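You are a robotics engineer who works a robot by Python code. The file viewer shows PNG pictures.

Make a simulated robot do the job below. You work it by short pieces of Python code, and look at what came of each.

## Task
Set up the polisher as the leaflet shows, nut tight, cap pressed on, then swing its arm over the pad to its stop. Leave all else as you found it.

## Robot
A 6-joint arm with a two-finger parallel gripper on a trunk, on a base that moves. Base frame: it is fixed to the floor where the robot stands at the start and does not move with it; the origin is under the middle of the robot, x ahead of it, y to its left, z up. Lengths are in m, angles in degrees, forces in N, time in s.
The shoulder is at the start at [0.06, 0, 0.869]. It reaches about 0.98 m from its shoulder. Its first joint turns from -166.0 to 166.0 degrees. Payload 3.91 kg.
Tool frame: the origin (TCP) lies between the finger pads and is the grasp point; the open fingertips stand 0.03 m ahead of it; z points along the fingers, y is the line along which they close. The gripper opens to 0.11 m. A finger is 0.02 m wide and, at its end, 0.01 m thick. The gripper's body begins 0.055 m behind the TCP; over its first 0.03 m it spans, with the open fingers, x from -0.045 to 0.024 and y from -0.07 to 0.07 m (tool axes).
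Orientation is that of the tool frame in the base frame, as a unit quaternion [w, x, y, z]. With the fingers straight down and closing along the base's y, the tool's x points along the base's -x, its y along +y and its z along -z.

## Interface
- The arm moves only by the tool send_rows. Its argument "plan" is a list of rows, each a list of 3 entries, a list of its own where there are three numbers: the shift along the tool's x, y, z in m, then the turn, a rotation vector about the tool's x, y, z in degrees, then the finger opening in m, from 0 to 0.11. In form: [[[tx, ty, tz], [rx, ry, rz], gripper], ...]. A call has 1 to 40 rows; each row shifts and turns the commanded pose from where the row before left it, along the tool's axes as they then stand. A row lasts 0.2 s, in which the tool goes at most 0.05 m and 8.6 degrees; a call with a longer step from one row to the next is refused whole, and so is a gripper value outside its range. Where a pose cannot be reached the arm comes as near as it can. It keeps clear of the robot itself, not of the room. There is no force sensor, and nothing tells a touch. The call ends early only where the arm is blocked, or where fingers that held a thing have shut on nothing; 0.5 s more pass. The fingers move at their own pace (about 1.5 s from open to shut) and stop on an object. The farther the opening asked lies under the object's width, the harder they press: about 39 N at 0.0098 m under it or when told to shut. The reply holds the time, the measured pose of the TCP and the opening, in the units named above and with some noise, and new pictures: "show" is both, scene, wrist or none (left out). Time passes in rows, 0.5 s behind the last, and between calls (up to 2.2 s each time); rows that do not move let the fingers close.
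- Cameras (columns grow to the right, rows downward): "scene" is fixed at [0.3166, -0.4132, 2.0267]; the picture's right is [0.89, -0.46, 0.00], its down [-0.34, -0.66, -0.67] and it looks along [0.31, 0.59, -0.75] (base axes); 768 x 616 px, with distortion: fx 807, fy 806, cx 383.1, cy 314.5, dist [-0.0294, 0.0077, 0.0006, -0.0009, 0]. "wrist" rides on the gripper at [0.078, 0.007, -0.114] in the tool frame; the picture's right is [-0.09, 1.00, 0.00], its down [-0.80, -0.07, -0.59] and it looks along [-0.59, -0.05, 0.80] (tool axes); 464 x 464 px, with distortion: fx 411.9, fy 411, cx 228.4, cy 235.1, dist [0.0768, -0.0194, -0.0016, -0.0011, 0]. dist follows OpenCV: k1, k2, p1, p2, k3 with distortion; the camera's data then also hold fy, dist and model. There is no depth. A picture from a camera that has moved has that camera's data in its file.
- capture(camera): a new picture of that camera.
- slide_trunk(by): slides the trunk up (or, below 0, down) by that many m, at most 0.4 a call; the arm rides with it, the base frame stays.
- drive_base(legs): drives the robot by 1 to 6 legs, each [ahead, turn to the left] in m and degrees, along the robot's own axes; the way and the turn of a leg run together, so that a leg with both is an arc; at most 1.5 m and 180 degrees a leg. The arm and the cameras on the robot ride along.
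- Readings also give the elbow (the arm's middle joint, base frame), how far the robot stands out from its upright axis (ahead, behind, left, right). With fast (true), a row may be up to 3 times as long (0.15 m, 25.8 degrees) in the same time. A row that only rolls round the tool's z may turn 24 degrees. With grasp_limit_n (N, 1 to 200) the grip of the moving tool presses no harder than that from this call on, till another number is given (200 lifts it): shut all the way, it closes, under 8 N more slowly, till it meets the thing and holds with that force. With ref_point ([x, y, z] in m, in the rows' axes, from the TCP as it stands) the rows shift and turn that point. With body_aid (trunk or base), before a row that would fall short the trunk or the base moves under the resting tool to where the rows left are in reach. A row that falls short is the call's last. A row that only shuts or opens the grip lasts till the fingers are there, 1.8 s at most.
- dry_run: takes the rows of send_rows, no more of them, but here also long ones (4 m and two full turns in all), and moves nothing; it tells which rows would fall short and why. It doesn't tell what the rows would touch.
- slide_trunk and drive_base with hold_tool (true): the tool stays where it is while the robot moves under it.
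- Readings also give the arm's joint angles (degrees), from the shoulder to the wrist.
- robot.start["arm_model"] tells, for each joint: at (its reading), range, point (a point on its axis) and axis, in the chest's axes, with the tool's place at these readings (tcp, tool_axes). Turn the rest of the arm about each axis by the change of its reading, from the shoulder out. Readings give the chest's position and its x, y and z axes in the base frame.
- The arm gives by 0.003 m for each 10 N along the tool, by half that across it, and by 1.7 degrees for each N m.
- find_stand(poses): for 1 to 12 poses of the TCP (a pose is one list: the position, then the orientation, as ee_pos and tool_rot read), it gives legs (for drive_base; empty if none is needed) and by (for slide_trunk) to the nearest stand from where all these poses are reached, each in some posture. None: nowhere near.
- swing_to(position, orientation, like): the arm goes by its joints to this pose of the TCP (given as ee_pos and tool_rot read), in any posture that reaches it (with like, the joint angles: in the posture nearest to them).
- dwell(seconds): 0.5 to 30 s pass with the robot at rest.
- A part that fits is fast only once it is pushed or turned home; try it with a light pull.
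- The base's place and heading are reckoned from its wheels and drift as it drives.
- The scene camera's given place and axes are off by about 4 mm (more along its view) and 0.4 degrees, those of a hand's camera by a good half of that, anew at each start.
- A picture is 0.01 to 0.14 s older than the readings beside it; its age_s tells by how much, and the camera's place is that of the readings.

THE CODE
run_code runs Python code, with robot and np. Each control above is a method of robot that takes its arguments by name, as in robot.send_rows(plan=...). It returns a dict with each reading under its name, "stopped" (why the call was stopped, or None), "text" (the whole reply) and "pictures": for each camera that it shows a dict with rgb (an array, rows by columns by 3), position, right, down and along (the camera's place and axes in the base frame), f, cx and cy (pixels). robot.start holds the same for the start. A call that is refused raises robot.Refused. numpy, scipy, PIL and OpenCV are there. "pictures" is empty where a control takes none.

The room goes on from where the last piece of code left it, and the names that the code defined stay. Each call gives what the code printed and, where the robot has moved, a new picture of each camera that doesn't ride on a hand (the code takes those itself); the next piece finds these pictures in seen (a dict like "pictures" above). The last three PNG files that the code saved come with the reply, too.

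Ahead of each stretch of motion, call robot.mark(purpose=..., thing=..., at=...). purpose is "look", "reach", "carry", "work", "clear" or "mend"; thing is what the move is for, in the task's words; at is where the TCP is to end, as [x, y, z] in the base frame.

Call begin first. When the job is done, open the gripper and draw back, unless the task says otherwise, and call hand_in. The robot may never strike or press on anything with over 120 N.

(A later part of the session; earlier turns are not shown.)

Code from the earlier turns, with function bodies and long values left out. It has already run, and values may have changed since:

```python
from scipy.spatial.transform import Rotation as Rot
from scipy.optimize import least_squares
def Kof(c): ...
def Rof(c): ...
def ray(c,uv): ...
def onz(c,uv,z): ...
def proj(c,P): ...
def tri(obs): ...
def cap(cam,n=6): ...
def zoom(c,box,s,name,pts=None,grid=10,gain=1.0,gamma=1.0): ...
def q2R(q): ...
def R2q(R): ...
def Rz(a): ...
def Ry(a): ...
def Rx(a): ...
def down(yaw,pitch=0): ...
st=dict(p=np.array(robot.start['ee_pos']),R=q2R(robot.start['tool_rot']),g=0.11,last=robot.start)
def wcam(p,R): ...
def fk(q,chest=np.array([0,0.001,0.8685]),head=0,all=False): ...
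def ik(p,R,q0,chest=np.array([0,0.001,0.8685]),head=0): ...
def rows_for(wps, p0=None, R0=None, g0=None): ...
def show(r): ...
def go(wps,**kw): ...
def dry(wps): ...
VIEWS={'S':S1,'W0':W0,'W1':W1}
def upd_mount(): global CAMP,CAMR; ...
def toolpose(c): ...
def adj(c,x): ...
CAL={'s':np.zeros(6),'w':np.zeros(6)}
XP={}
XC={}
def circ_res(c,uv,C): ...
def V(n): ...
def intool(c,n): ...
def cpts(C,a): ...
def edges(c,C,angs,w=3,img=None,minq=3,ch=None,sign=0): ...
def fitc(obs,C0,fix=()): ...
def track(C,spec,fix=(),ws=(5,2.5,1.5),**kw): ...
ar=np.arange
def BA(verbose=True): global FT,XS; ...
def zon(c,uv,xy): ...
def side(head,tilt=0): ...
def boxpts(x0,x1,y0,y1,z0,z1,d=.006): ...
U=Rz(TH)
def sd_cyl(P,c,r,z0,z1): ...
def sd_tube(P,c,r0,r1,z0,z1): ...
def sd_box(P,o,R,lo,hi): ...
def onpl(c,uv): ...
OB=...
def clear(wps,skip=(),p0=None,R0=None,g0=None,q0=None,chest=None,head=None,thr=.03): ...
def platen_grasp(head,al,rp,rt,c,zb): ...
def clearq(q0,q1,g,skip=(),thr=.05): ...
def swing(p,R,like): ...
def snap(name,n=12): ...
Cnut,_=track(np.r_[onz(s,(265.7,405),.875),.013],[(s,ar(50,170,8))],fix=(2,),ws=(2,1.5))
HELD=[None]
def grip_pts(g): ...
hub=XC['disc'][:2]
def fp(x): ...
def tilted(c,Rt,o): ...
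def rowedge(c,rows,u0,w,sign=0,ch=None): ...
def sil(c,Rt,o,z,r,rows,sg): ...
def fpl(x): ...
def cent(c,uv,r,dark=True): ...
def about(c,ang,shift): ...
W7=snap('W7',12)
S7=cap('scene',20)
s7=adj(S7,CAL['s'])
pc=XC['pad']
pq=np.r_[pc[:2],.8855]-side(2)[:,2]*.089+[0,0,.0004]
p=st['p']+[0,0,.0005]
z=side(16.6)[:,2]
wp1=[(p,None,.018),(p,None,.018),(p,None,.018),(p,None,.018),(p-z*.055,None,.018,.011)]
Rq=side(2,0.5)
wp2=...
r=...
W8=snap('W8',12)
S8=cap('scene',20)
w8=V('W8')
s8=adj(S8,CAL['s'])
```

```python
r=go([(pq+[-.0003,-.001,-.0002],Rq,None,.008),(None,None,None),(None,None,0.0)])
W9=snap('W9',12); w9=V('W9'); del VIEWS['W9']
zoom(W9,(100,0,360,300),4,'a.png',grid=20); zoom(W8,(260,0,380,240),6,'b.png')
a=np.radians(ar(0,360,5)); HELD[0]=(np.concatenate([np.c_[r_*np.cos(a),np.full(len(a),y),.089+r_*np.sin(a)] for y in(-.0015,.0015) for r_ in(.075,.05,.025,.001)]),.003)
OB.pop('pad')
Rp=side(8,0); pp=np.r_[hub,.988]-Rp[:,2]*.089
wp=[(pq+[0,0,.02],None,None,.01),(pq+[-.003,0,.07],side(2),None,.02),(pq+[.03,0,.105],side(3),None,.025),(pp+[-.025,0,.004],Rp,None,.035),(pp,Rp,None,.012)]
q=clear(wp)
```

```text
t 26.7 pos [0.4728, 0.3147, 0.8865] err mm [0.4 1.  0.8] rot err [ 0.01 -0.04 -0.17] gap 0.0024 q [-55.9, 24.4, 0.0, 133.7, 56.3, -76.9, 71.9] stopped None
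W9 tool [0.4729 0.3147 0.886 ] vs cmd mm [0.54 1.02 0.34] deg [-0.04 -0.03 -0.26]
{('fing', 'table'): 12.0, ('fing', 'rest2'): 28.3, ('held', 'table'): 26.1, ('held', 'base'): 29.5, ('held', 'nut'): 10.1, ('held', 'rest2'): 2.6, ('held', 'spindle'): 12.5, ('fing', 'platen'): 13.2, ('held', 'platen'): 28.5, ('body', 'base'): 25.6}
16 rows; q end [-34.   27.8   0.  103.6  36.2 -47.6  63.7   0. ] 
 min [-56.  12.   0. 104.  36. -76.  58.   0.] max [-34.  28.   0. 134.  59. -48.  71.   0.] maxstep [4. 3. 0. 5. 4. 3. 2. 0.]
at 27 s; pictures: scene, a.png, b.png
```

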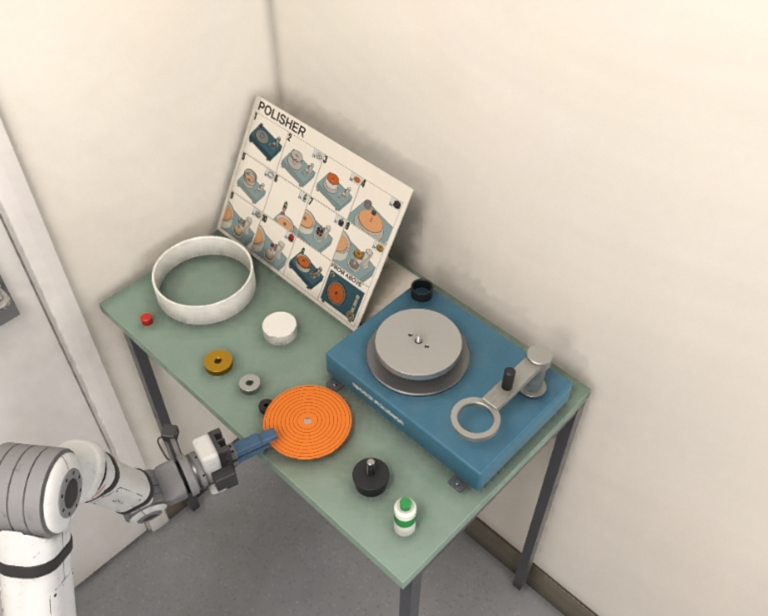

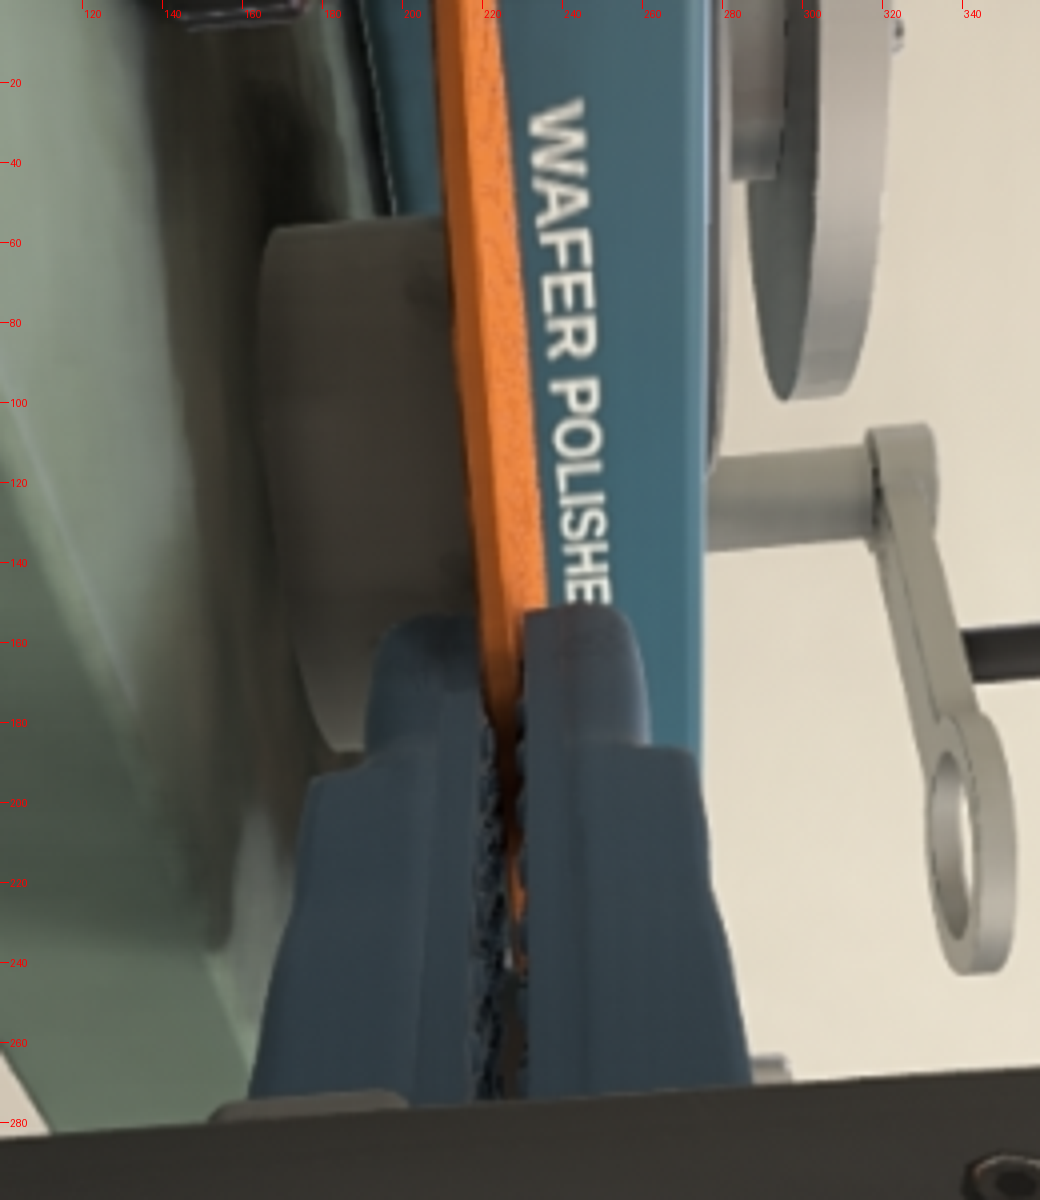

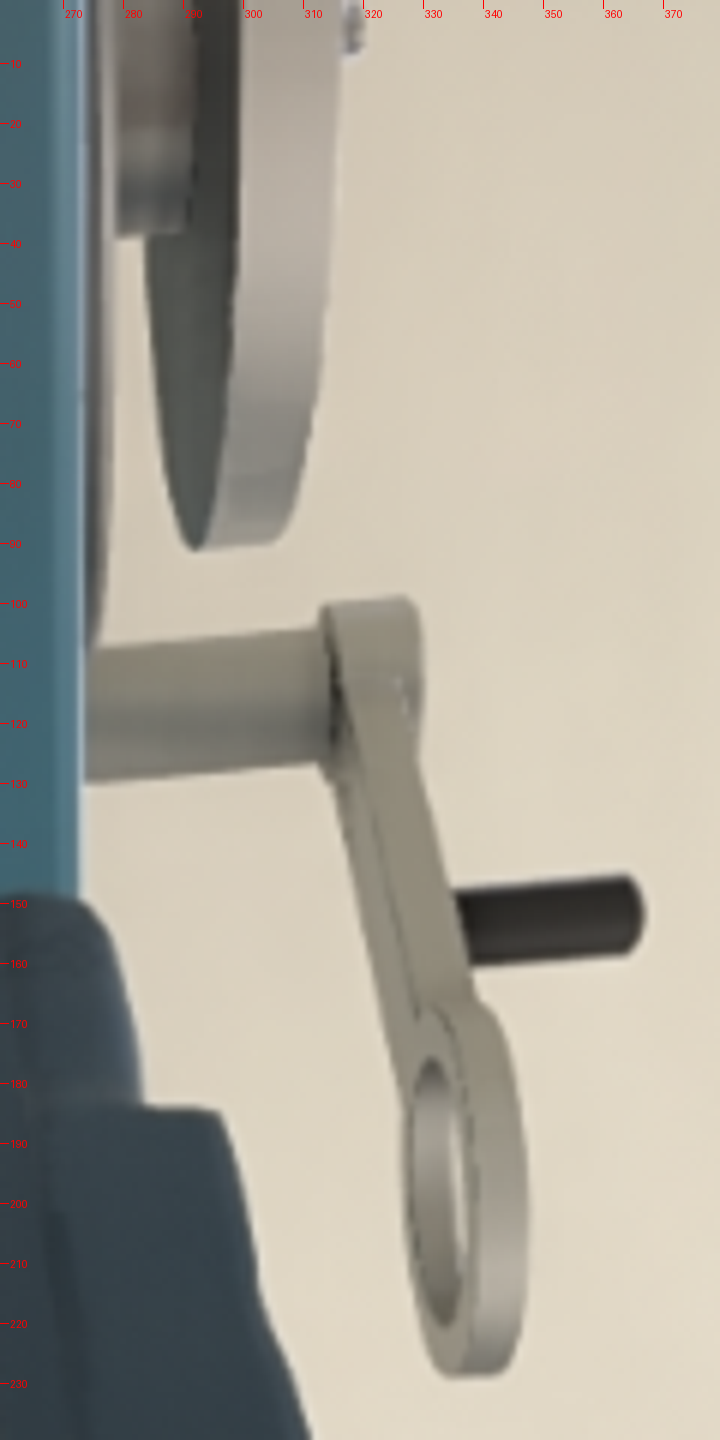

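```python
robot.mark(purpose='carry',thing='pad',at=[float(pp[0]),float(pp[1]),.972])
r=go(wp)
W10=snap('W10',20); w10=V('W10'); del VIEWS['W10']; S10=cap('scene',30); s10=adj(S10,CAL['s'])
zt=toolpose(W10)[0][2]+.0015
C,o=track(np.r_[hub,zt,.075],[(s10,np.r_[ar(-30,160,4)])],fix=(2,),ws=(3,1.5))
zoom(W10,(100,0,360,300),4,'a.png',grid=20,pts=proj(w10,cpts(C,ar(0,360,6)))); zoom(S10,(345,270,485,400),8,'b.png',pts=o[0]); zoom(S10,(230,370,340,460),10,'c.png',gamma=.6)
```

```text
t 30.5 pos [0.6993, 0.3225, 0.9881] err mm [2.6 1.1 0.1] rot err [ 0.12 -0.11  0.02] gap 0.0024 q [-33.9, 28.2, 0.0, 103.0, 36.4, -47.5, 63.6] stopped None
W10 tool [0.699  0.3213 0.9885] vs cmd mm [ 2.25 -0.05  0.46] deg [ 0.2  -0.13 -0.07]
[0.7862 0.334  0.99   0.0754] rms 0.29 [48]
at 30 s; pictures: scene, a.png, b.png, c.png
```

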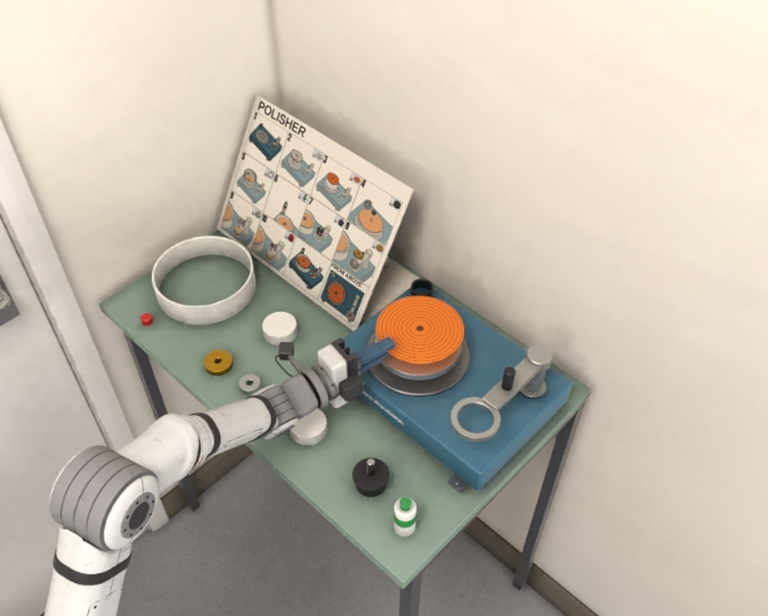

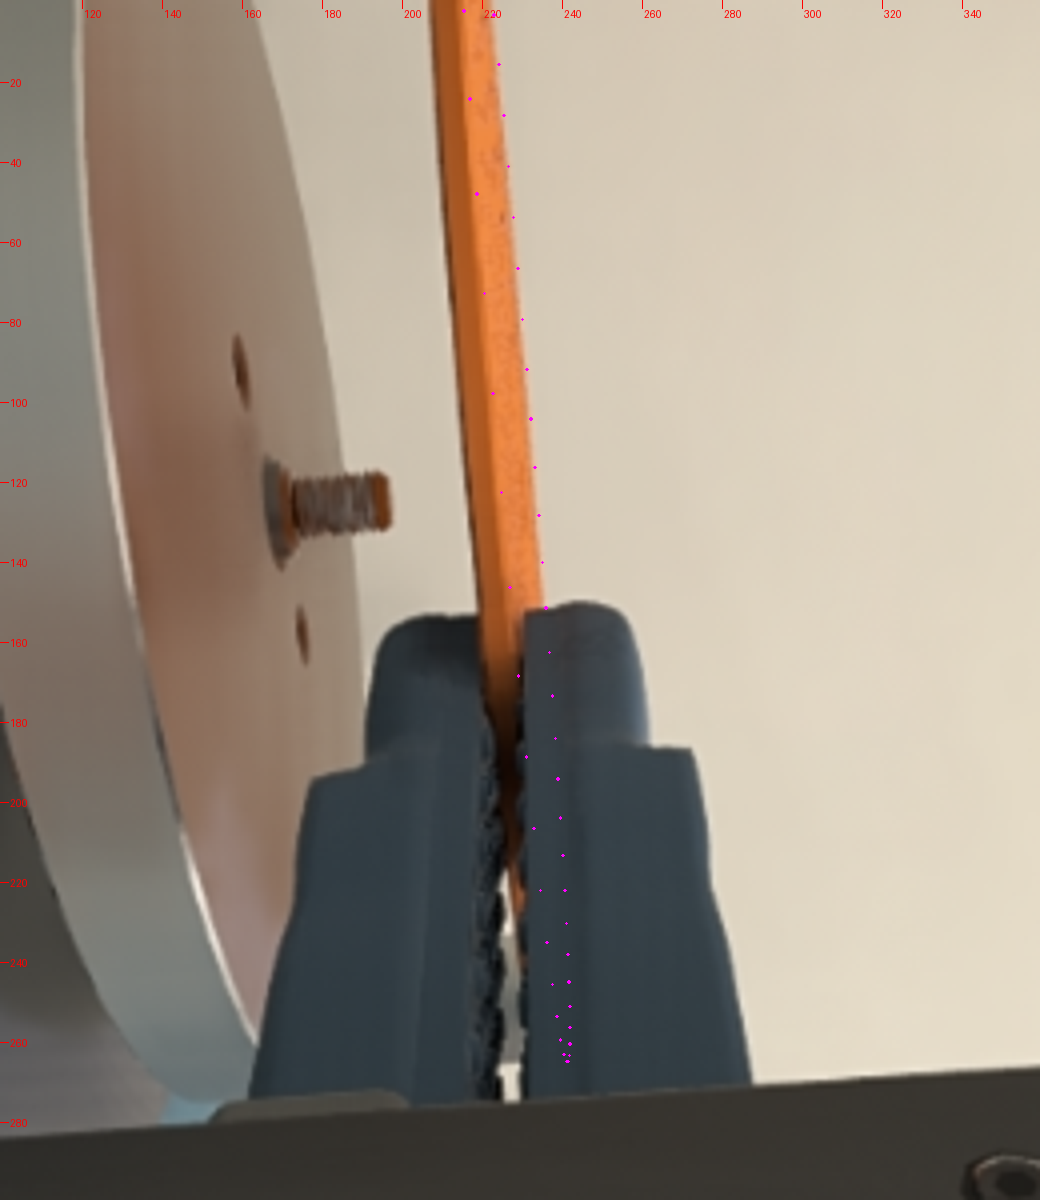

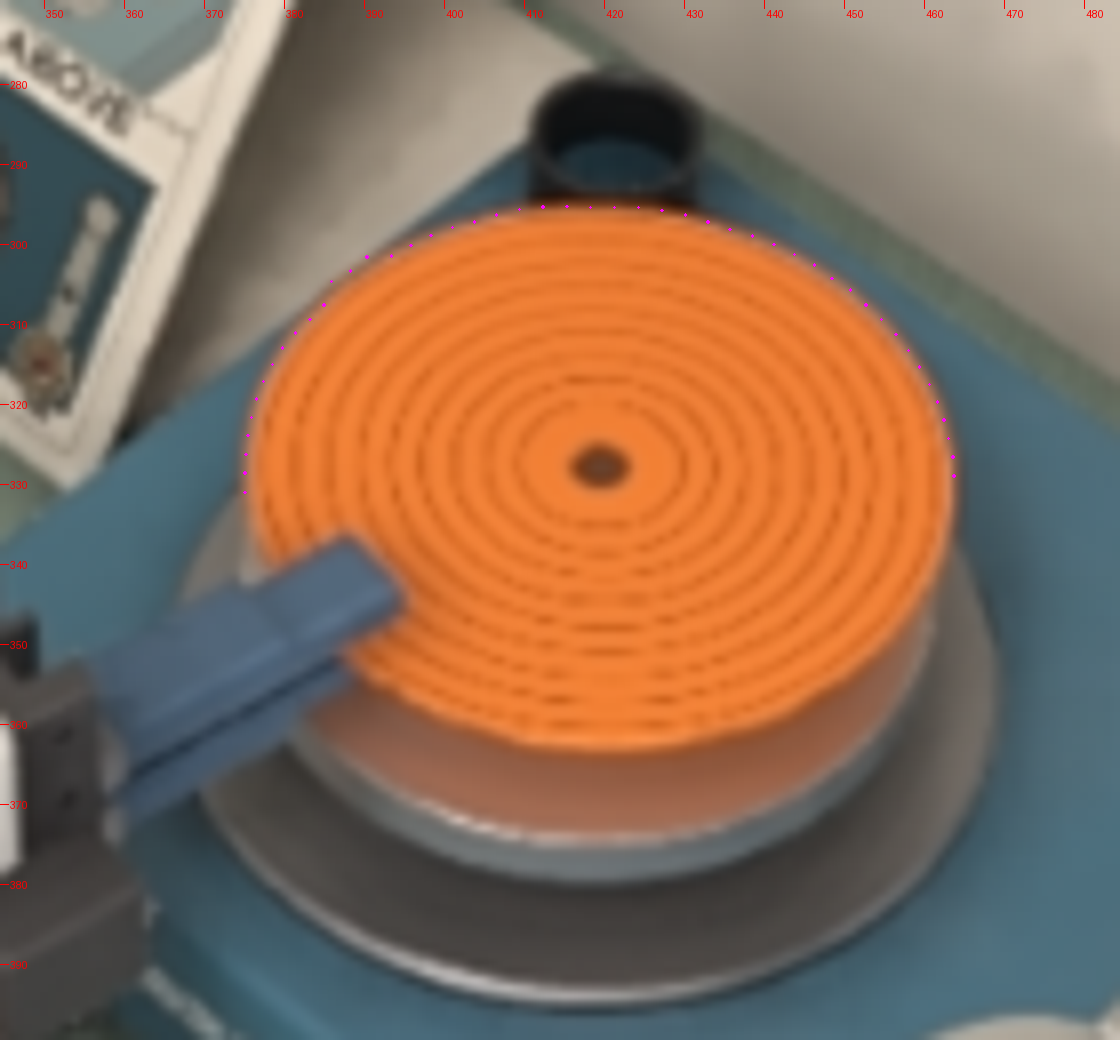

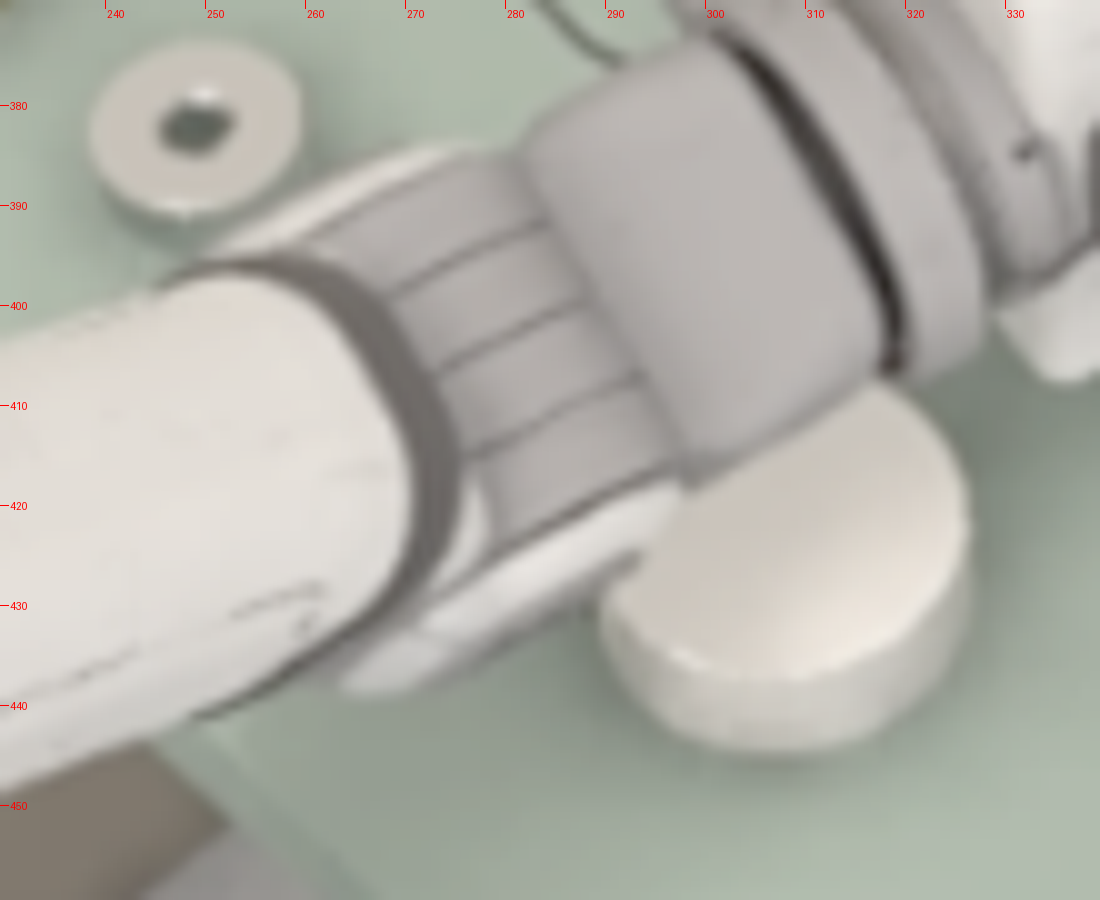

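```python
wt=adj(wcam([0,0,0],np.eye(3)),CAL['w'])
def onx(c,uv,x): d=ray(c,uv)[0]; return c['position']+d*(x-c['position'][0])/d[0]
print([onx(wt,u,.0097) for u in[(177.5,194),(191,190),(193,165),(272.5,187),(262,185)]])
Rt=side(8,5); cen=st['p']+st['R'][:,2]*.089+[-.0012,-.0001,0]
pt=np.r_[cen[:2],0]-Rt[:,2]*.089; pt[2]=.9757
r=go([((st['p']+pt)/2+[-.0006,0,.002],side(8,2),None,.003),(pt,Rt,None,.002)])
W11=snap('W11',12); w11=V('W11'); del VIEWS['W11']; S11=cap('scene',20)
zoom(W11,(130,60,300,290),5,'a.png',grid=20); zoom(S11,(345,270,485,400),8,'b.png')
```

```text
[array([ 0.0097, -0.016 ,  0.0006]), array([ 0.0097, -0.0116,  0.0026]), array([ 0.0097, -0.0122,  0.021 ]), array([0.0097, 0.0157, 0.0004]), array([0.0097, 0.0123, 0.0022])]
t 32.1 pos [0.697, 0.3214, 0.9758] err mm [1.1 0.1 0.1] rot err [ 0.25 -0.16  0.02] gap 0.0024 q [-34.0, 27.7, 0.0, 103.1, 39.9, -42.9, 61.0] stopped None
W11 tool [0.6974 0.3228 0.9745] vs cmd mm [ 1.57  1.52 -1.23] deg [ 0.2  -0.21 -0.01]
at 32 s; pictures: scene, a.png, b.png
```

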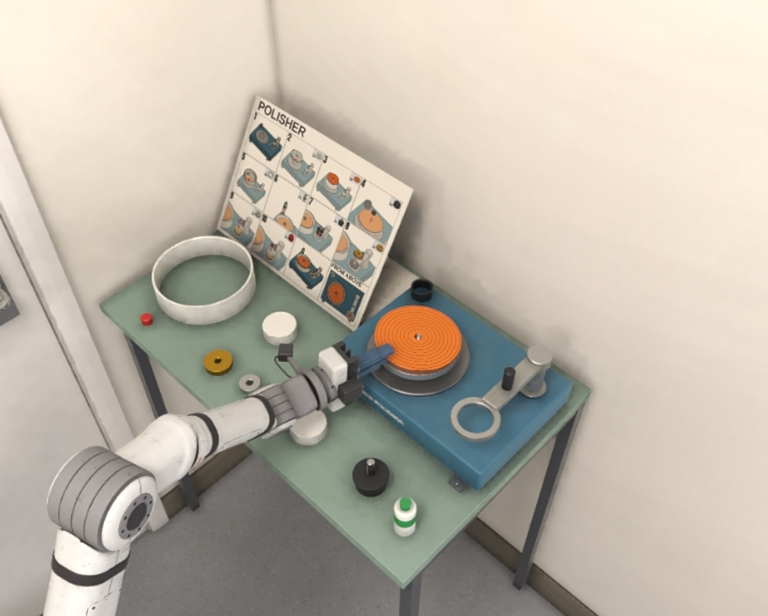

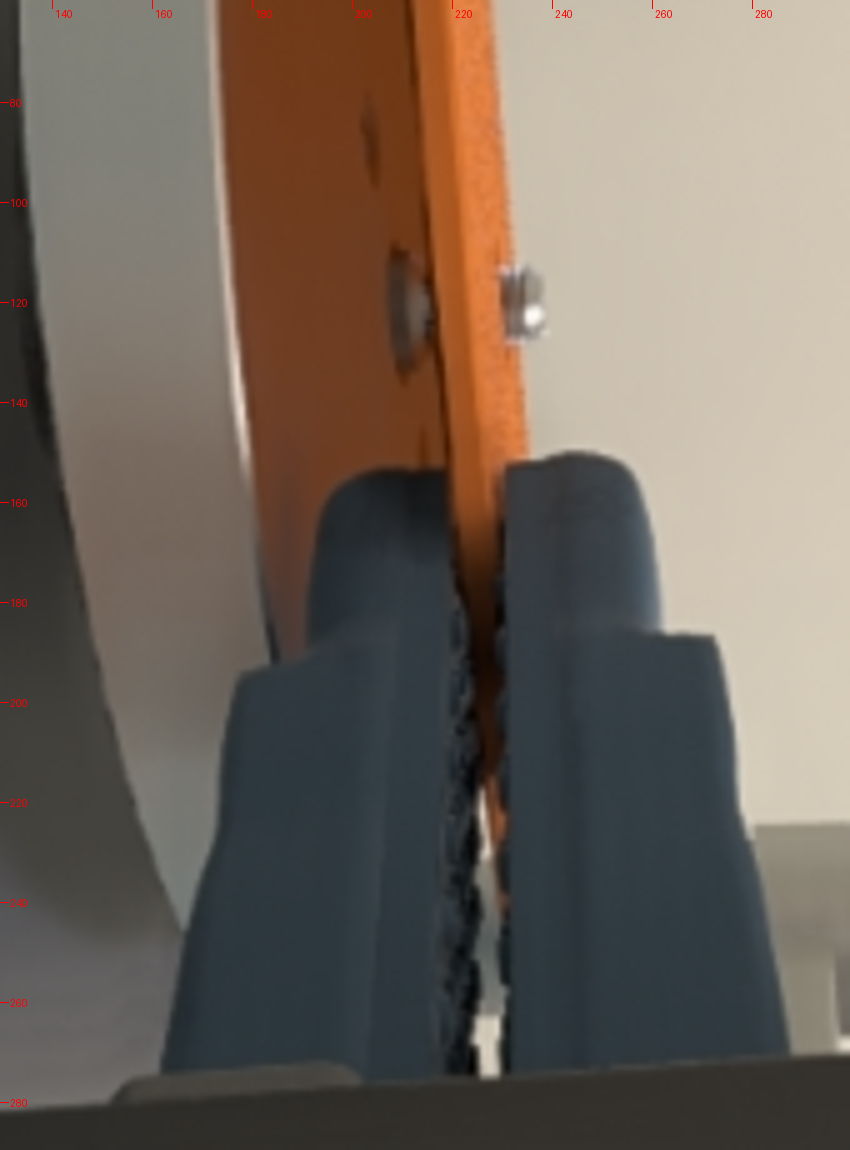

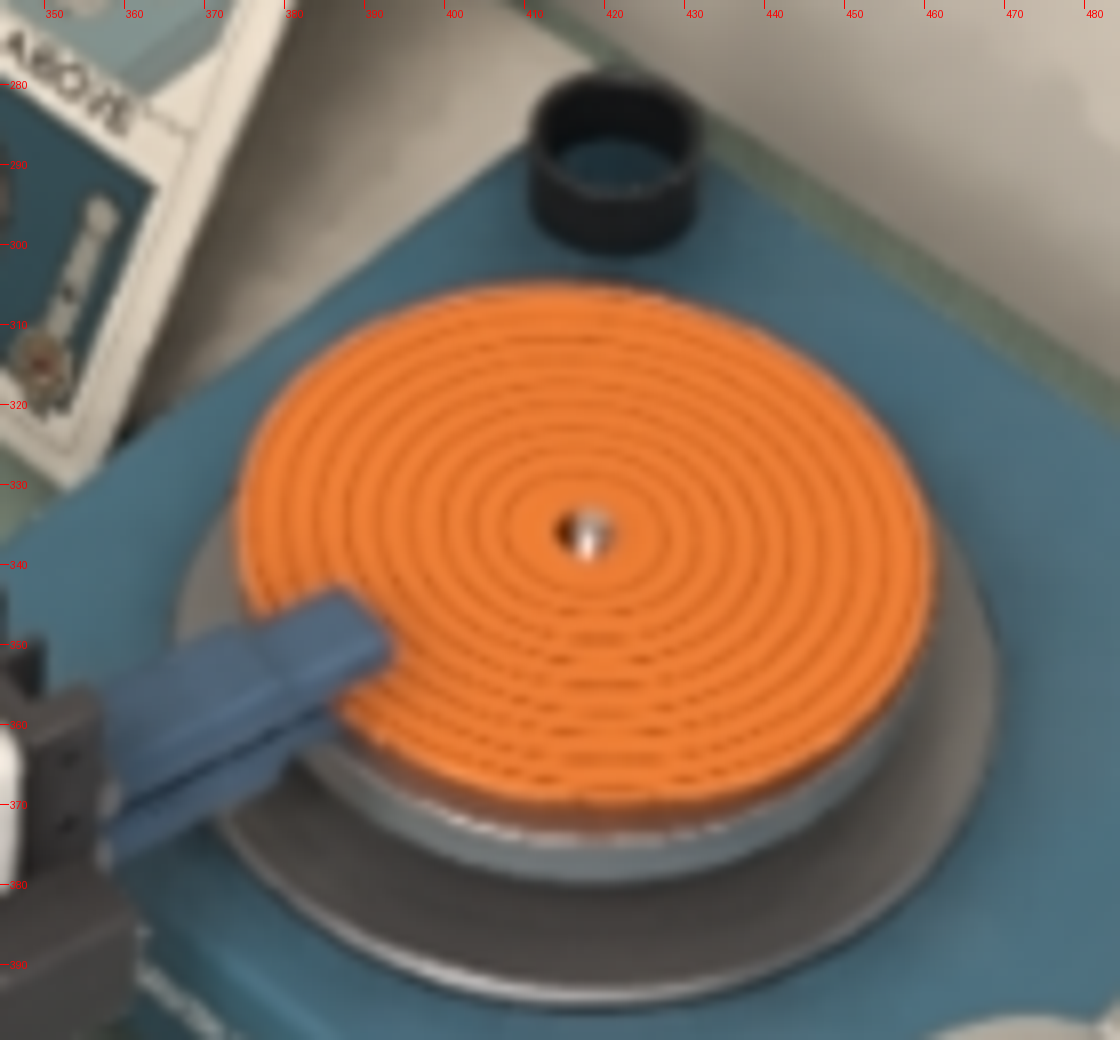

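```python
p=st['p']+[.0003,-.0013,.001]
robot.mark(purpose='clear',thing='pad',at=[float(x) for x in p-Rt[:,2]*.03])
r=go([(p,None,None),(None,None,.008),(p-side(8)[:,2]*.03,None,None,.015)])
HELD[0]=None
W12=snap('W12',20); w12=V('W12'); del VIEWS['W12']; S12=cap('scene',30); s12=adj(S12,CAL['s'])
C,o=track(np.r_[hub,.961,.075],[(s12,np.r_[ar(-30,160,4)])],fix=(2,),ws=(3,1.5))
zoom(W12,(100,0,300,290),5,'a.png',grid=20); zoom(S12,(345,270,485,400),8,'b.png')
```

```text
t 33.5 pos [0.6669, 0.3165, 0.9783] err mm [0.4 0.7 1.6] rot err [ 0.31 -0.21 -0.03] gap 0.009 q [-35.3, 24.4, 0.0, 108.3, 40.3, -45.0, 61.8] stopped None
W12 tool [0.668  0.3166 0.9773] vs cmd mm [1.59 0.8  0.65] deg [ 0.31 -0.18  0.07]
[0.7844 0.3362 0.961  0.0755] rms 0.25 [48]
at 34 s; pictures: scene, a.png, b.png
```

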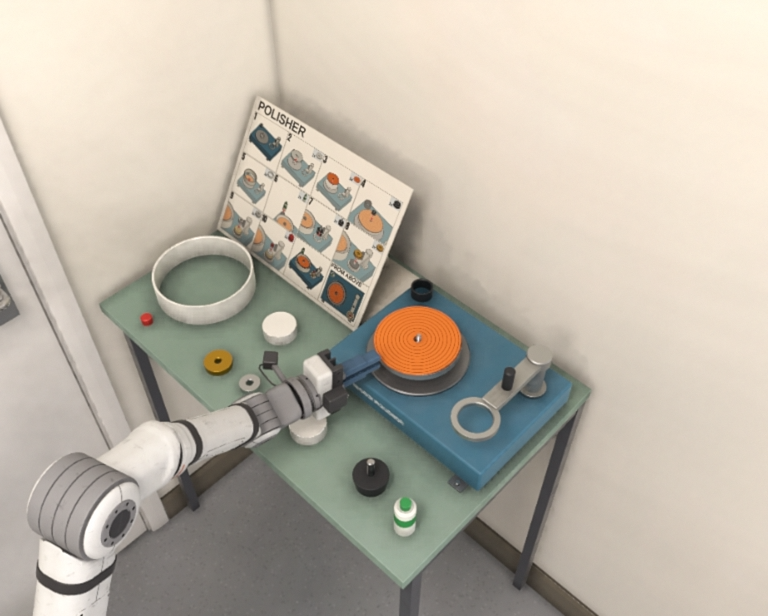

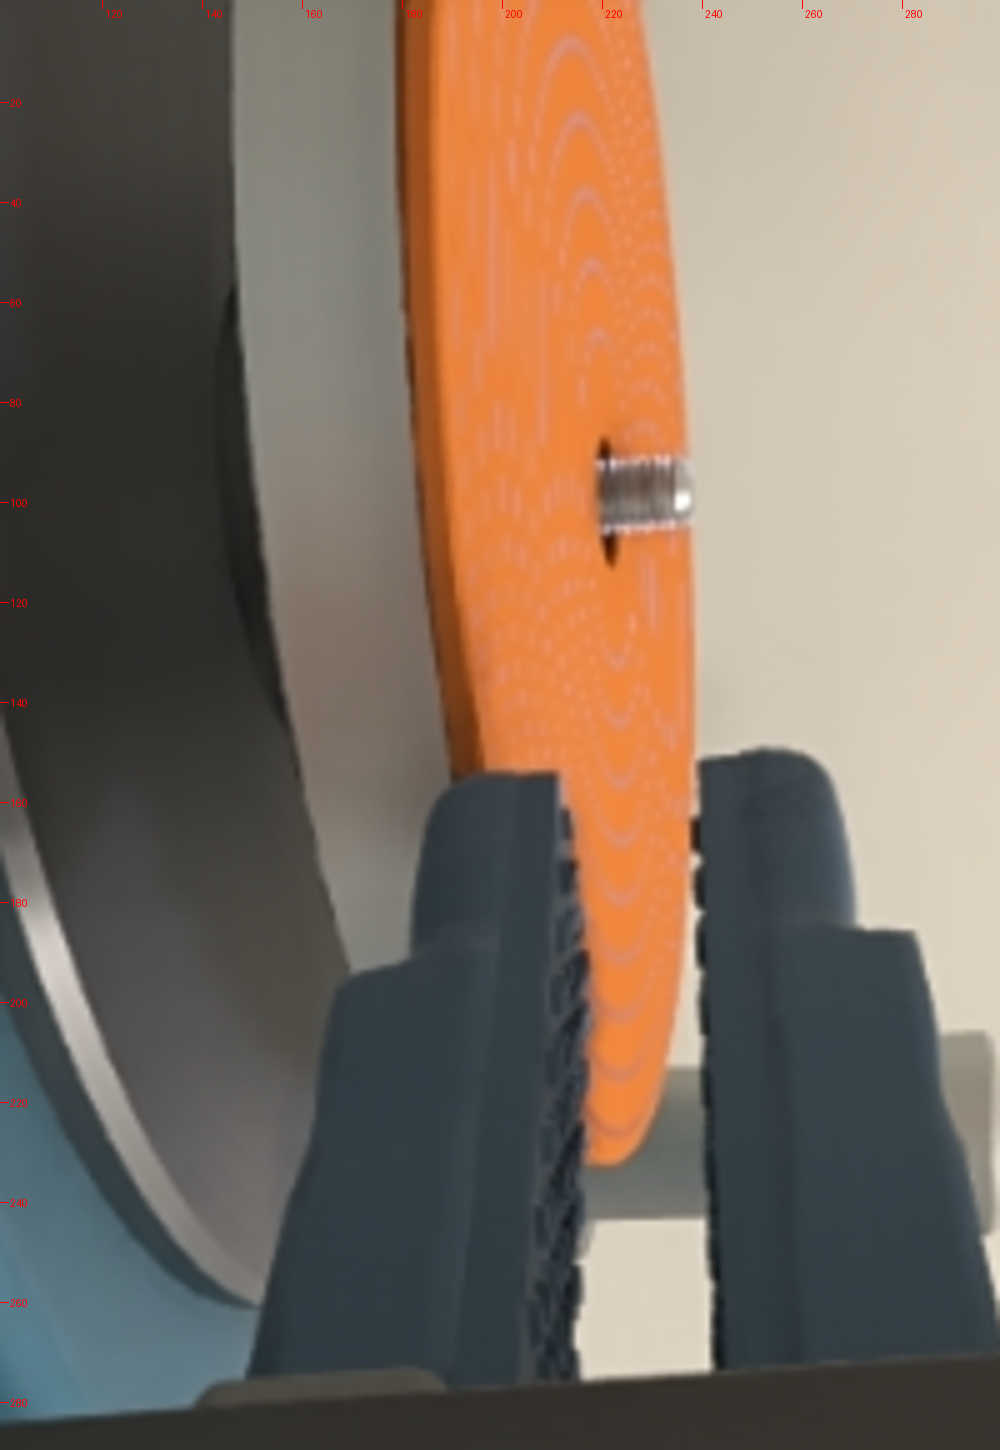

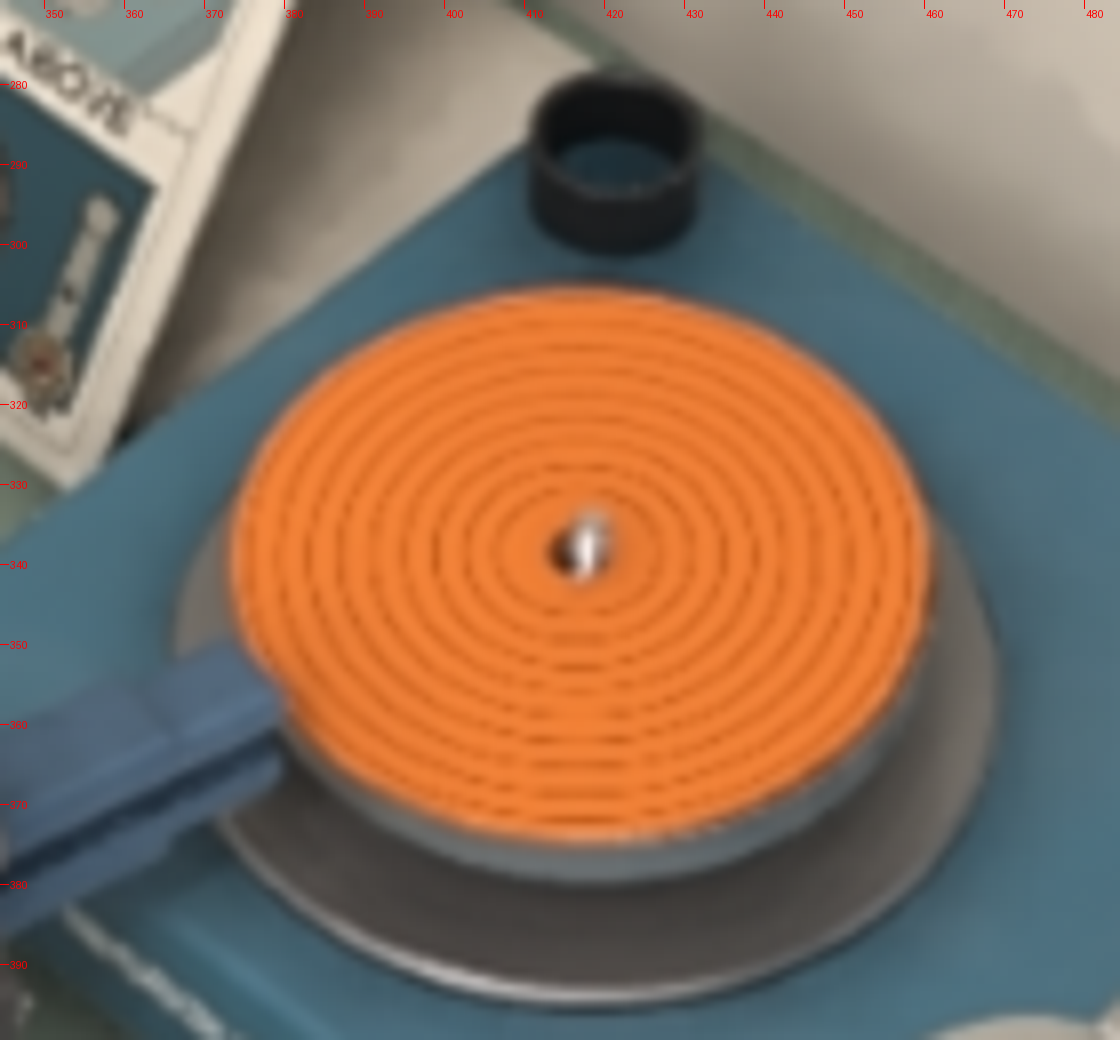

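```python
def fitpad(w,s_,x0,wang,sang=ar(-30,160,4),sang2=ar(215,310,4)):
    x=np.array(x0,float)
    for ww in(8,3,1.5):
        Rt_=Rot.from_rotvec([x[3],x[4],0]).as_matrix(); C0=np.array([0,0,0,.075]); C1=np.array([0,0,-.003,.075])
        ew=edges(tilted(w,Rt_,x[:3]),C0,wang,ww,ch=(0,0,1),sign=1); es=edges(tilted(s_,Rt_,x[:3]),C0,sang,min(ww,3),ch=(1,0,-1),sign=-1); es2=edges(tilted(s_,Rt_,x[:3]),C0,sang2,min(ww,3),ch=(1,0,-1),sign=-1)
        en=edges(tilted(w,Rt_,x[:3]),C0,ar(140,185,3),min(ww,4),ch=(1,0,0),sign=-1)
        def f(x):
            Rt_=Rot.from_rotvec([x[3],x[4],0]).as_matrix()
            return np.r_[circ_res(tilted(w,Rt_,x[:3]),np.r_[ew,en],C0),circ_res(tilted(s_,Rt_,x[:3]),es,C0),circ_res(tilted(s_,Rt_,x[:3]),es2,(C0+C1)/2)]
        rr=least_squares(f,x,x_scale=1e-3,loss='soft_l1',f_scale=.3); x=rr.x
    print(x[:3],np.degrees(x[3:]),np.sqrt(np.mean(rr.fun**2)),len(ew),len(en)); return x,np.r_[ew,en]
x,e=fitpad(w12,s12,[.783,.334,.963,0,-.02],ar(-60,25,3))
print('thread top',zon(w12,(238,98.2),hub),'hole',zon(w12,(221,99.7),hub))
zoom(W12,(100,0,300,290),4,'a.png',grid=20,pts=np.r_[e,proj(w12,cpts(np.r_[hub,.961,.075],ar(0,360,6)))])
```

```text
[0.782  0.3336 0.9633] [ 0.2768 -2.2765] 0.25888284264788 28 13
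thread top [0.7849 0.3338 0.973 ] hole [0.7848 0.3337 0.9632]
at 34 s; pictures: a.png
```

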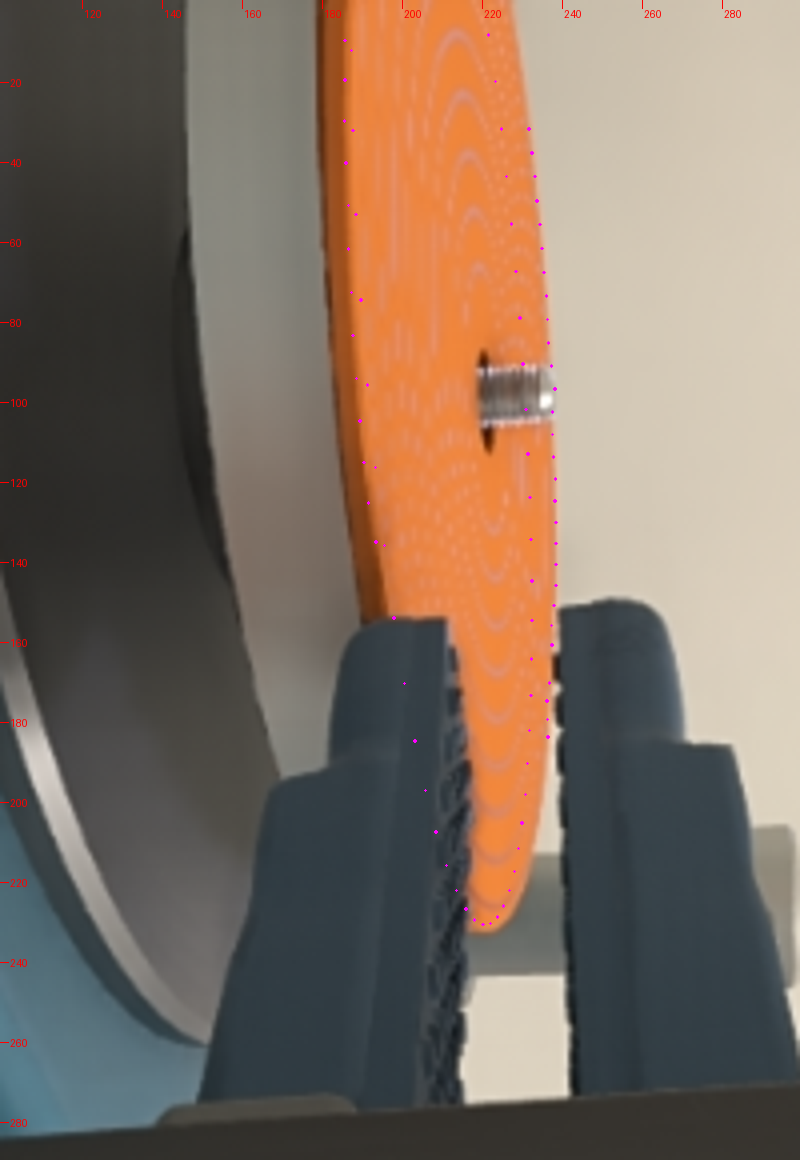

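```python
p=st['p'].copy(); d=side(8)[:,2]; tgt=p+[.0143,.0028,-.0085]
robot.mark(purpose='work',thing='pad',at=[float(x) for x in tgt])
r=go([(tgt-d*.006,None,None,.005),(tgt,None,None,.0015)])
W13=snap('W13',20); w13=V('W13'); del VIEWS['W13']; S13=cap('scene',30); s13=adj(S13,CAL['s'])
x,e=fitpad(w13,s13,[.784,.334,.9615,0,-.005],ar(-50,25,3))
zoom(W13,(100,0,320,290),4,'a.png',grid=20,pts=np.r_[proj(w13,cpts(np.r_[hub,.961,.075],ar(0,360,6)))])
```

```text
t 35.4 pos [0.6815, 0.3196, 0.9671] err mm [ 0.7  1.  -1.1] rot err [ 0.25 -0.16  0.02] gap 0.009 q [-34.7, 26.7, 0.0, 106.2, 39.4, -44.7, 62.4] stopped None
W13 tool [0.6818 0.3192 0.9676] vs cmd mm [ 1.03  0.52 -0.6 ] deg [ 0.26 -0.19  0.02]
[0.7854 0.3338 0.9606] [ 0.0026 -0.1368] 0.2737963158403691 20 15
at 35 s; pictures: scene, a.png
```

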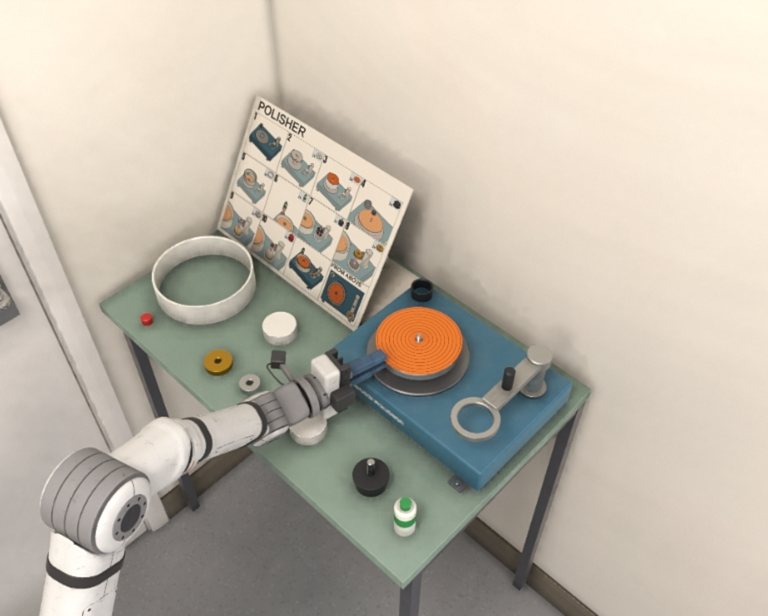

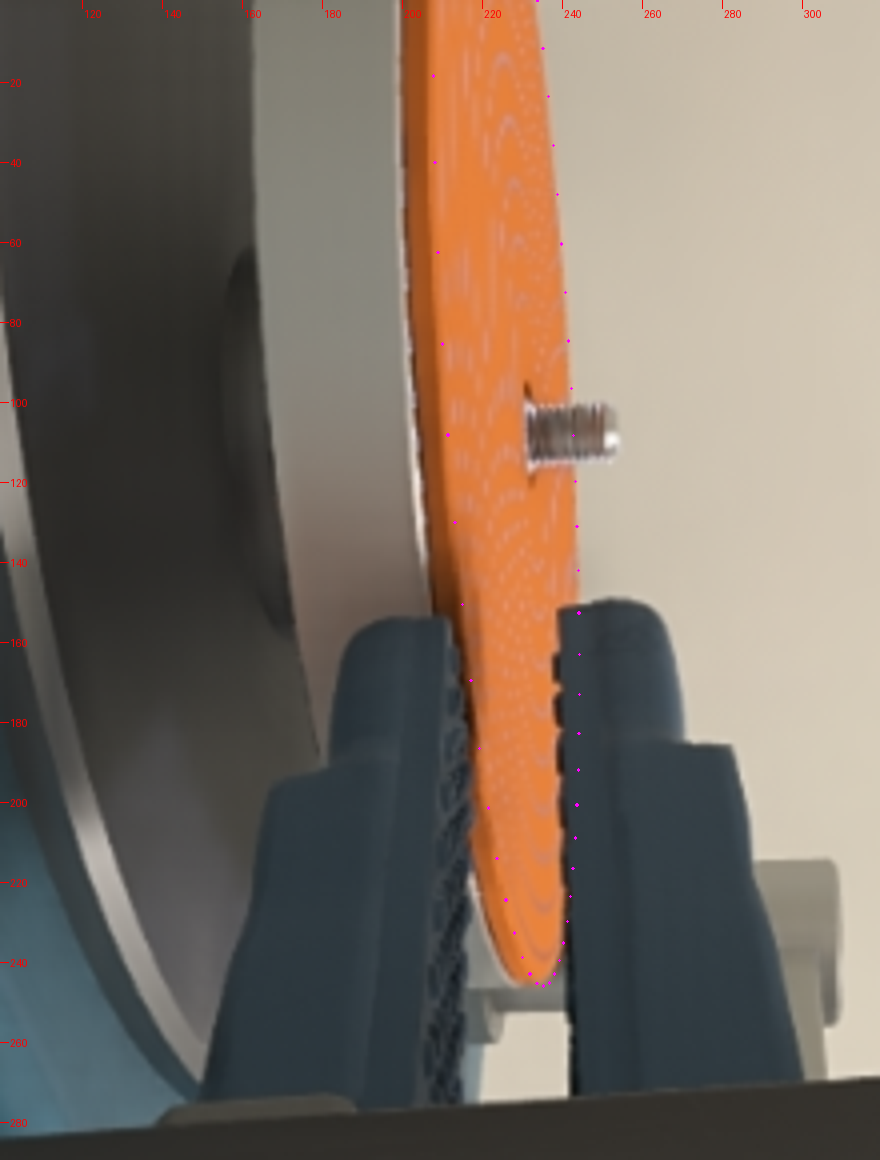

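```python
OB['platen']=lambda P:sd_cyl(P,hub,.075,.944,.961)
w8=V('W8'); s=V('S')
print('knob',tri([(s,(509.3,370.7)),(w8,(364.8,151.8))]),'pivot',tri([(s,(539.2,354)),(w8,(327.5,114))]))
Ca,o=track(np.r_[onz(s,(475,417.5),1.0),.039],[(s,ar(50,170,6)),(s,ar(-60,-15,6))],fix=(2,),ws=(2,1.5))
Ca,o=track(Ca,[(s,ar(50,170,6)),(s,ar(-60,-15,6)),(w8,ar(110,230,6))],ws=(5,2,1.5))
Cai,o=track(Ca-[0,0,0,.0105],[(s,ar(170,330,6))],fix=(2,),ws=(2,1.5))
Cab,o=track(Ca-[0,0,.01,0],[(w8,ar(-100,-10,6))],fix=(0,1,3),ws=(3,1.5))
ch=np.array([.21,.001,1.0685])
for n,p_,R_ in [('nut',(.5135,.388,.892),down(110)),('hub',(.785,.334,1.02),down(200)),('ring',(.47,.64,.91),down(-30)),('cap',(.388,.688,.892),down(20)),('cap',(.388,.688,1.0),down(20)),('bottle',(.619,.08,.93),down(20,25)),('cup',(.861,.456,1.07),down(20,25)),('cup',(.861,.456,1.07),down(108)),('ar',(.77,.14,1.1),down(20)),('knob',(.845,.167,1.05),down(20))]:
    q1=-np.degrees(np.arctan2(p_[1],p_[0]-.27)); yaw=np.degrees(np.arctan2(-R_[0,1],R_[1,1])); print(n,ik(np.array(p_),R_,[q1,30,0,70,0,80,((-q1-yaw)+180)%360-180],ch))
```

```text
knob (array([0.8394, 0.1521, 1.0486]), [array([-0.1, -0.3]), array([-0.2,  0.3])]) pivot (array([0.9203, 0.1787, 1.0133]), [array([-0.1, -0.4]), array([-0.2,  0.4])])
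[0.7686 0.1295 1.     0.0383] rms 0.10 [20, 8]
[0.767  0.1276 1.0039 0.0381] rms 0.14 [20, 8, 20]
[0.7668 0.1276 1.0039 0.0287] rms 0.07 [27]
[0.767  0.1276 0.9946 0.0381] rms 0.14 [15]
nut (array([-57.8129,  30.3218,   0.    , 118.7192,   0.0104,  30.9464, -52.196 ]), np.float64(1.6436417793555104e-16))
hub (array([ -32.8838,   36.7266,    0.    ,   81.4859,    0.0041,   61.7766, -167.1181]), np.float64(4.04958001886227e-16))
ring (array([-72.6144,  52.0586,   0.    ,  70.9225,   0.0071,  57.0049, 102.6106]), np.float64(5.384916656802497e-16))
cap (array([-80.2481,  57.698 ,   0.    ,  62.4874,   0.0071,  59.7999,  60.2446]), np.float64(2.7490131672031074e-16))
cap (array([-80.2472,  51.1127,   0.    ,  57.9694,   0.0065,  70.9031,  60.2451]), np.float64(3.511796980375326e-16))
bottle (array([-10.455 ,  11.3926,   0.    , 149.6149, -35.2634,  -6.9829,  26.3999]), np.float64(5.418345370809848e-16))
cup (array([-39.8495,  43.0253,   0.    ,  65.1386, -11.0081,  48.6706,  25.4385]), np.float64(3.2016548445741265e-16))
cup (array([-37.5894,  69.1297,   0.    ,  11.2313,   0.004 ,  99.5834, -70.4099]), np.float64(0.00022052439014569994))
ar (array([-15.5352,  19.6012,   0.    ,  96.3236,   0.0022,  64.065 ,  -4.4657]), np.float64(2.803704395968537e-16))
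knob (array([-16.1032,  33.0058,   0.    ,  83.0352,   0.0023,  63.9488,  -3.8978]), np.float64(3.1577136689957415e-16))
at 35 s; pictures: none, as the robot has not moved
```

```python
armc=Ca[:2].copy(); knob=np.array([.8394,.1521]); piv=np.array([.9203,.1787])
OB['arm']=lambda P:np.minimum.reduce([sd_tube(P,armc,.0287,.0385,.994,1.004),sd_cyl(P,knob,.009,1.0,1.05),sd_cyl(P,piv,.021,.92,1.014),sd_box(P,np.r_[piv,0],U,(-.127,-.014,.994),(0,.014,1.008))])
ch=np.array([.197,.063,1.0685])
for n,p_,R_ in [('nut',(.5135,.388,.892),down(110)),('hub',(.785,.334,1.02),down(190)),('ring',(.47,.64,.91),down(-30)),('cap',(.388,.688,.892),down(20)),('bottle',(.619,.08,.93),down(20)),('bottle',(.619,.08,1.07),down(20)),('cup',(.861,.456,1.07),down(108)),('ar',(.77,.14,1.1),down(20)),('knob',(.845,.167,1.05),down(20))]:
    q1=-np.degrees(np.arctan2(p_[1]-.097,p_[0]-.246)); yaw=np.degrees(np.arctan2(-R_[0,1],R_[1,1])); print(n,ik(np.array(p_),R_,[q1+35,30,0,70,0,80,((-q1-yaw)+180)%360-180],ch,35))
back=st['p']-side(8)[:,2]*.025
ch0=np.array([0,.0017,1.0685])
qa,_=ik(back+[0,0,.2],st['R'],st['last']['joint angles'],ch0)
pn=np.r_[Cnut[:2],.99]; qb,_=ik(pn,down(110),[-40,20,0,100,0,50,-70],ch0); print(qa,qb)
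sv=st['last']['chest position']; st['last']['chest position']=ch0; clearq(qa,qb,.009,thr=.1); st['last']['chest position']=sv
```

```text
nut (array([-12.3843,  24.9312,   0.    , 129.8022,   0.004 ,  25.2565, -62.6193]), np.float64(2.3117790337899174e-16))
hub (array([  11.2897,   33.349 ,    0.    ,   87.4495,   -0.0007,   59.1913, -166.2893]), np.float64(1.5138515513461873e-16))
ring (array([-32.5781,  41.5014,   0.    ,  92.1713,   0.0049,  46.3165,  97.5747]), np.float64(1.6460653164591922e-16))
cap (array([-41.4905,  45.4521,   0.    ,  87.6623,   0.0059,  46.8743,  56.4865]), np.float64(2.4136551349921445e-16))
bottle (array([ 37.6594,  17.7386,   0.    , 132.6859,  -0.0061,  29.5643, -22.6541]), np.float64(2.25691304213996e-16))
bottle (array([ 37.6583,   2.4176,   0.    , 124.4411,  -0.0038,  53.1301, -22.656 ]), np.float64(2.575845309413944e-16))
cup (array([  4.7443,  52.4257,   0.    ,  44.5701,   0.    ,  82.9942, -77.7443]), np.float64(2.419923332352466e-16))
ar (array([ 30.3413,  20.4908,   0.    ,  94.994 ,  -0.0027,  64.5045, -15.3402]), np.float64(2.318133237734292e-16))
knob (array([ 28.3623,  33.6263,   0.    ,  81.9675,  -0.0025,  64.3955, -13.3613]), np.float64(2.2384190843541776e-16))
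[-35.8927  23.8645   0.     110.776   39.9275 -46.5572  62.7251] [-40.3996  36.2464   0.      87.4557   0.005   56.2865 -69.6032]
Traceback (most recent call last):
  File "code37", line 11, in <module>
    sv=st['last']['chest position']; st['last']['chest position']=ch0; clearq(qa,qb,.009,thr=.1); st['last']['chest position']=sv
                                                                       ~~~~~~^^^^^^^^^^^^^^^^^^^
  File "code16", line 11, in clearq
    d=f(P).min()-rad
      ~^^^
  File "code15", line 33, in <lambda>
    'leaflet':lambda P:sd_box(P,LC[0],np.c_[e1,e2,n],(0,0,-.005),(np.linalg.norm(LC[1]-LC[0]),np.linalg.norm(LC[2]-LC[0]),0)),
                                      ~~~~~^^^^^^^^^
ValueError: special directives must be the first entry.
at 35 s; pictures: none, as the robot has not moved
```

```python
def mkleaf():
    lf=np.array([XP[k] for k in('lfc','lfred','lfk','lf1','lf2','lf3')]); n=np.linalg.svd(lf-lf.mean(0))[2][2]; n*=np.sign(n[2]); c=V('S')
    LC=[]
    for u in[(355,331),(217,229),(413.5,190),(257,96)]:
        d=ray(c,u)[0]; LC.append(c['position']+d*np.dot(lf.mean(0)-c['position'],n)/np.dot(d,n))
    print(np.array(LC)@U); e1=(LC[1]-LC[0]);e1/=np.linalg.norm(e1); e2=np.cross(e1,n); e2*=np.sign(e2[2])
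    return lambda P:sd_box(P,LC[0],np.c_[e1,e2,n],(-.002,0,-.008),(np.linalg.norm(LC[1]-LC[0]),np.linalg.norm(LC[2]-LC[0]),0))
OB['leaflet']=mkleaf()
clearq(qa,qb,.009,thr=.1); st['last']['chest position']=sv
```

```text
[[0.8418 0.2167 0.8675]
 [0.8425 0.6346 0.8629]
 [0.9908 0.2129 1.1244]
 [0.9925 0.6346 1.1215]]
{('fing', 'base'): 88.0, ('fing', 'steel'): 89.2, ('fing', 'nut'): 82.1, ('fing', 'rest2'): 86.1, ('fing', 'table'): 99.1}
[[0.6565 0.314  1.1682]
 [0.6505 0.3705 1.1284]
 [0.6301 0.4113 1.0879]
 [0.601  0.4326 1.0498]
 [0.569  0.4335 1.0181]
 [0.539  0.4166 0.997 ]
 [0.5143 0.3869 0.99  ]]
at 35 s; pictures: none, as the robot has not moved
```

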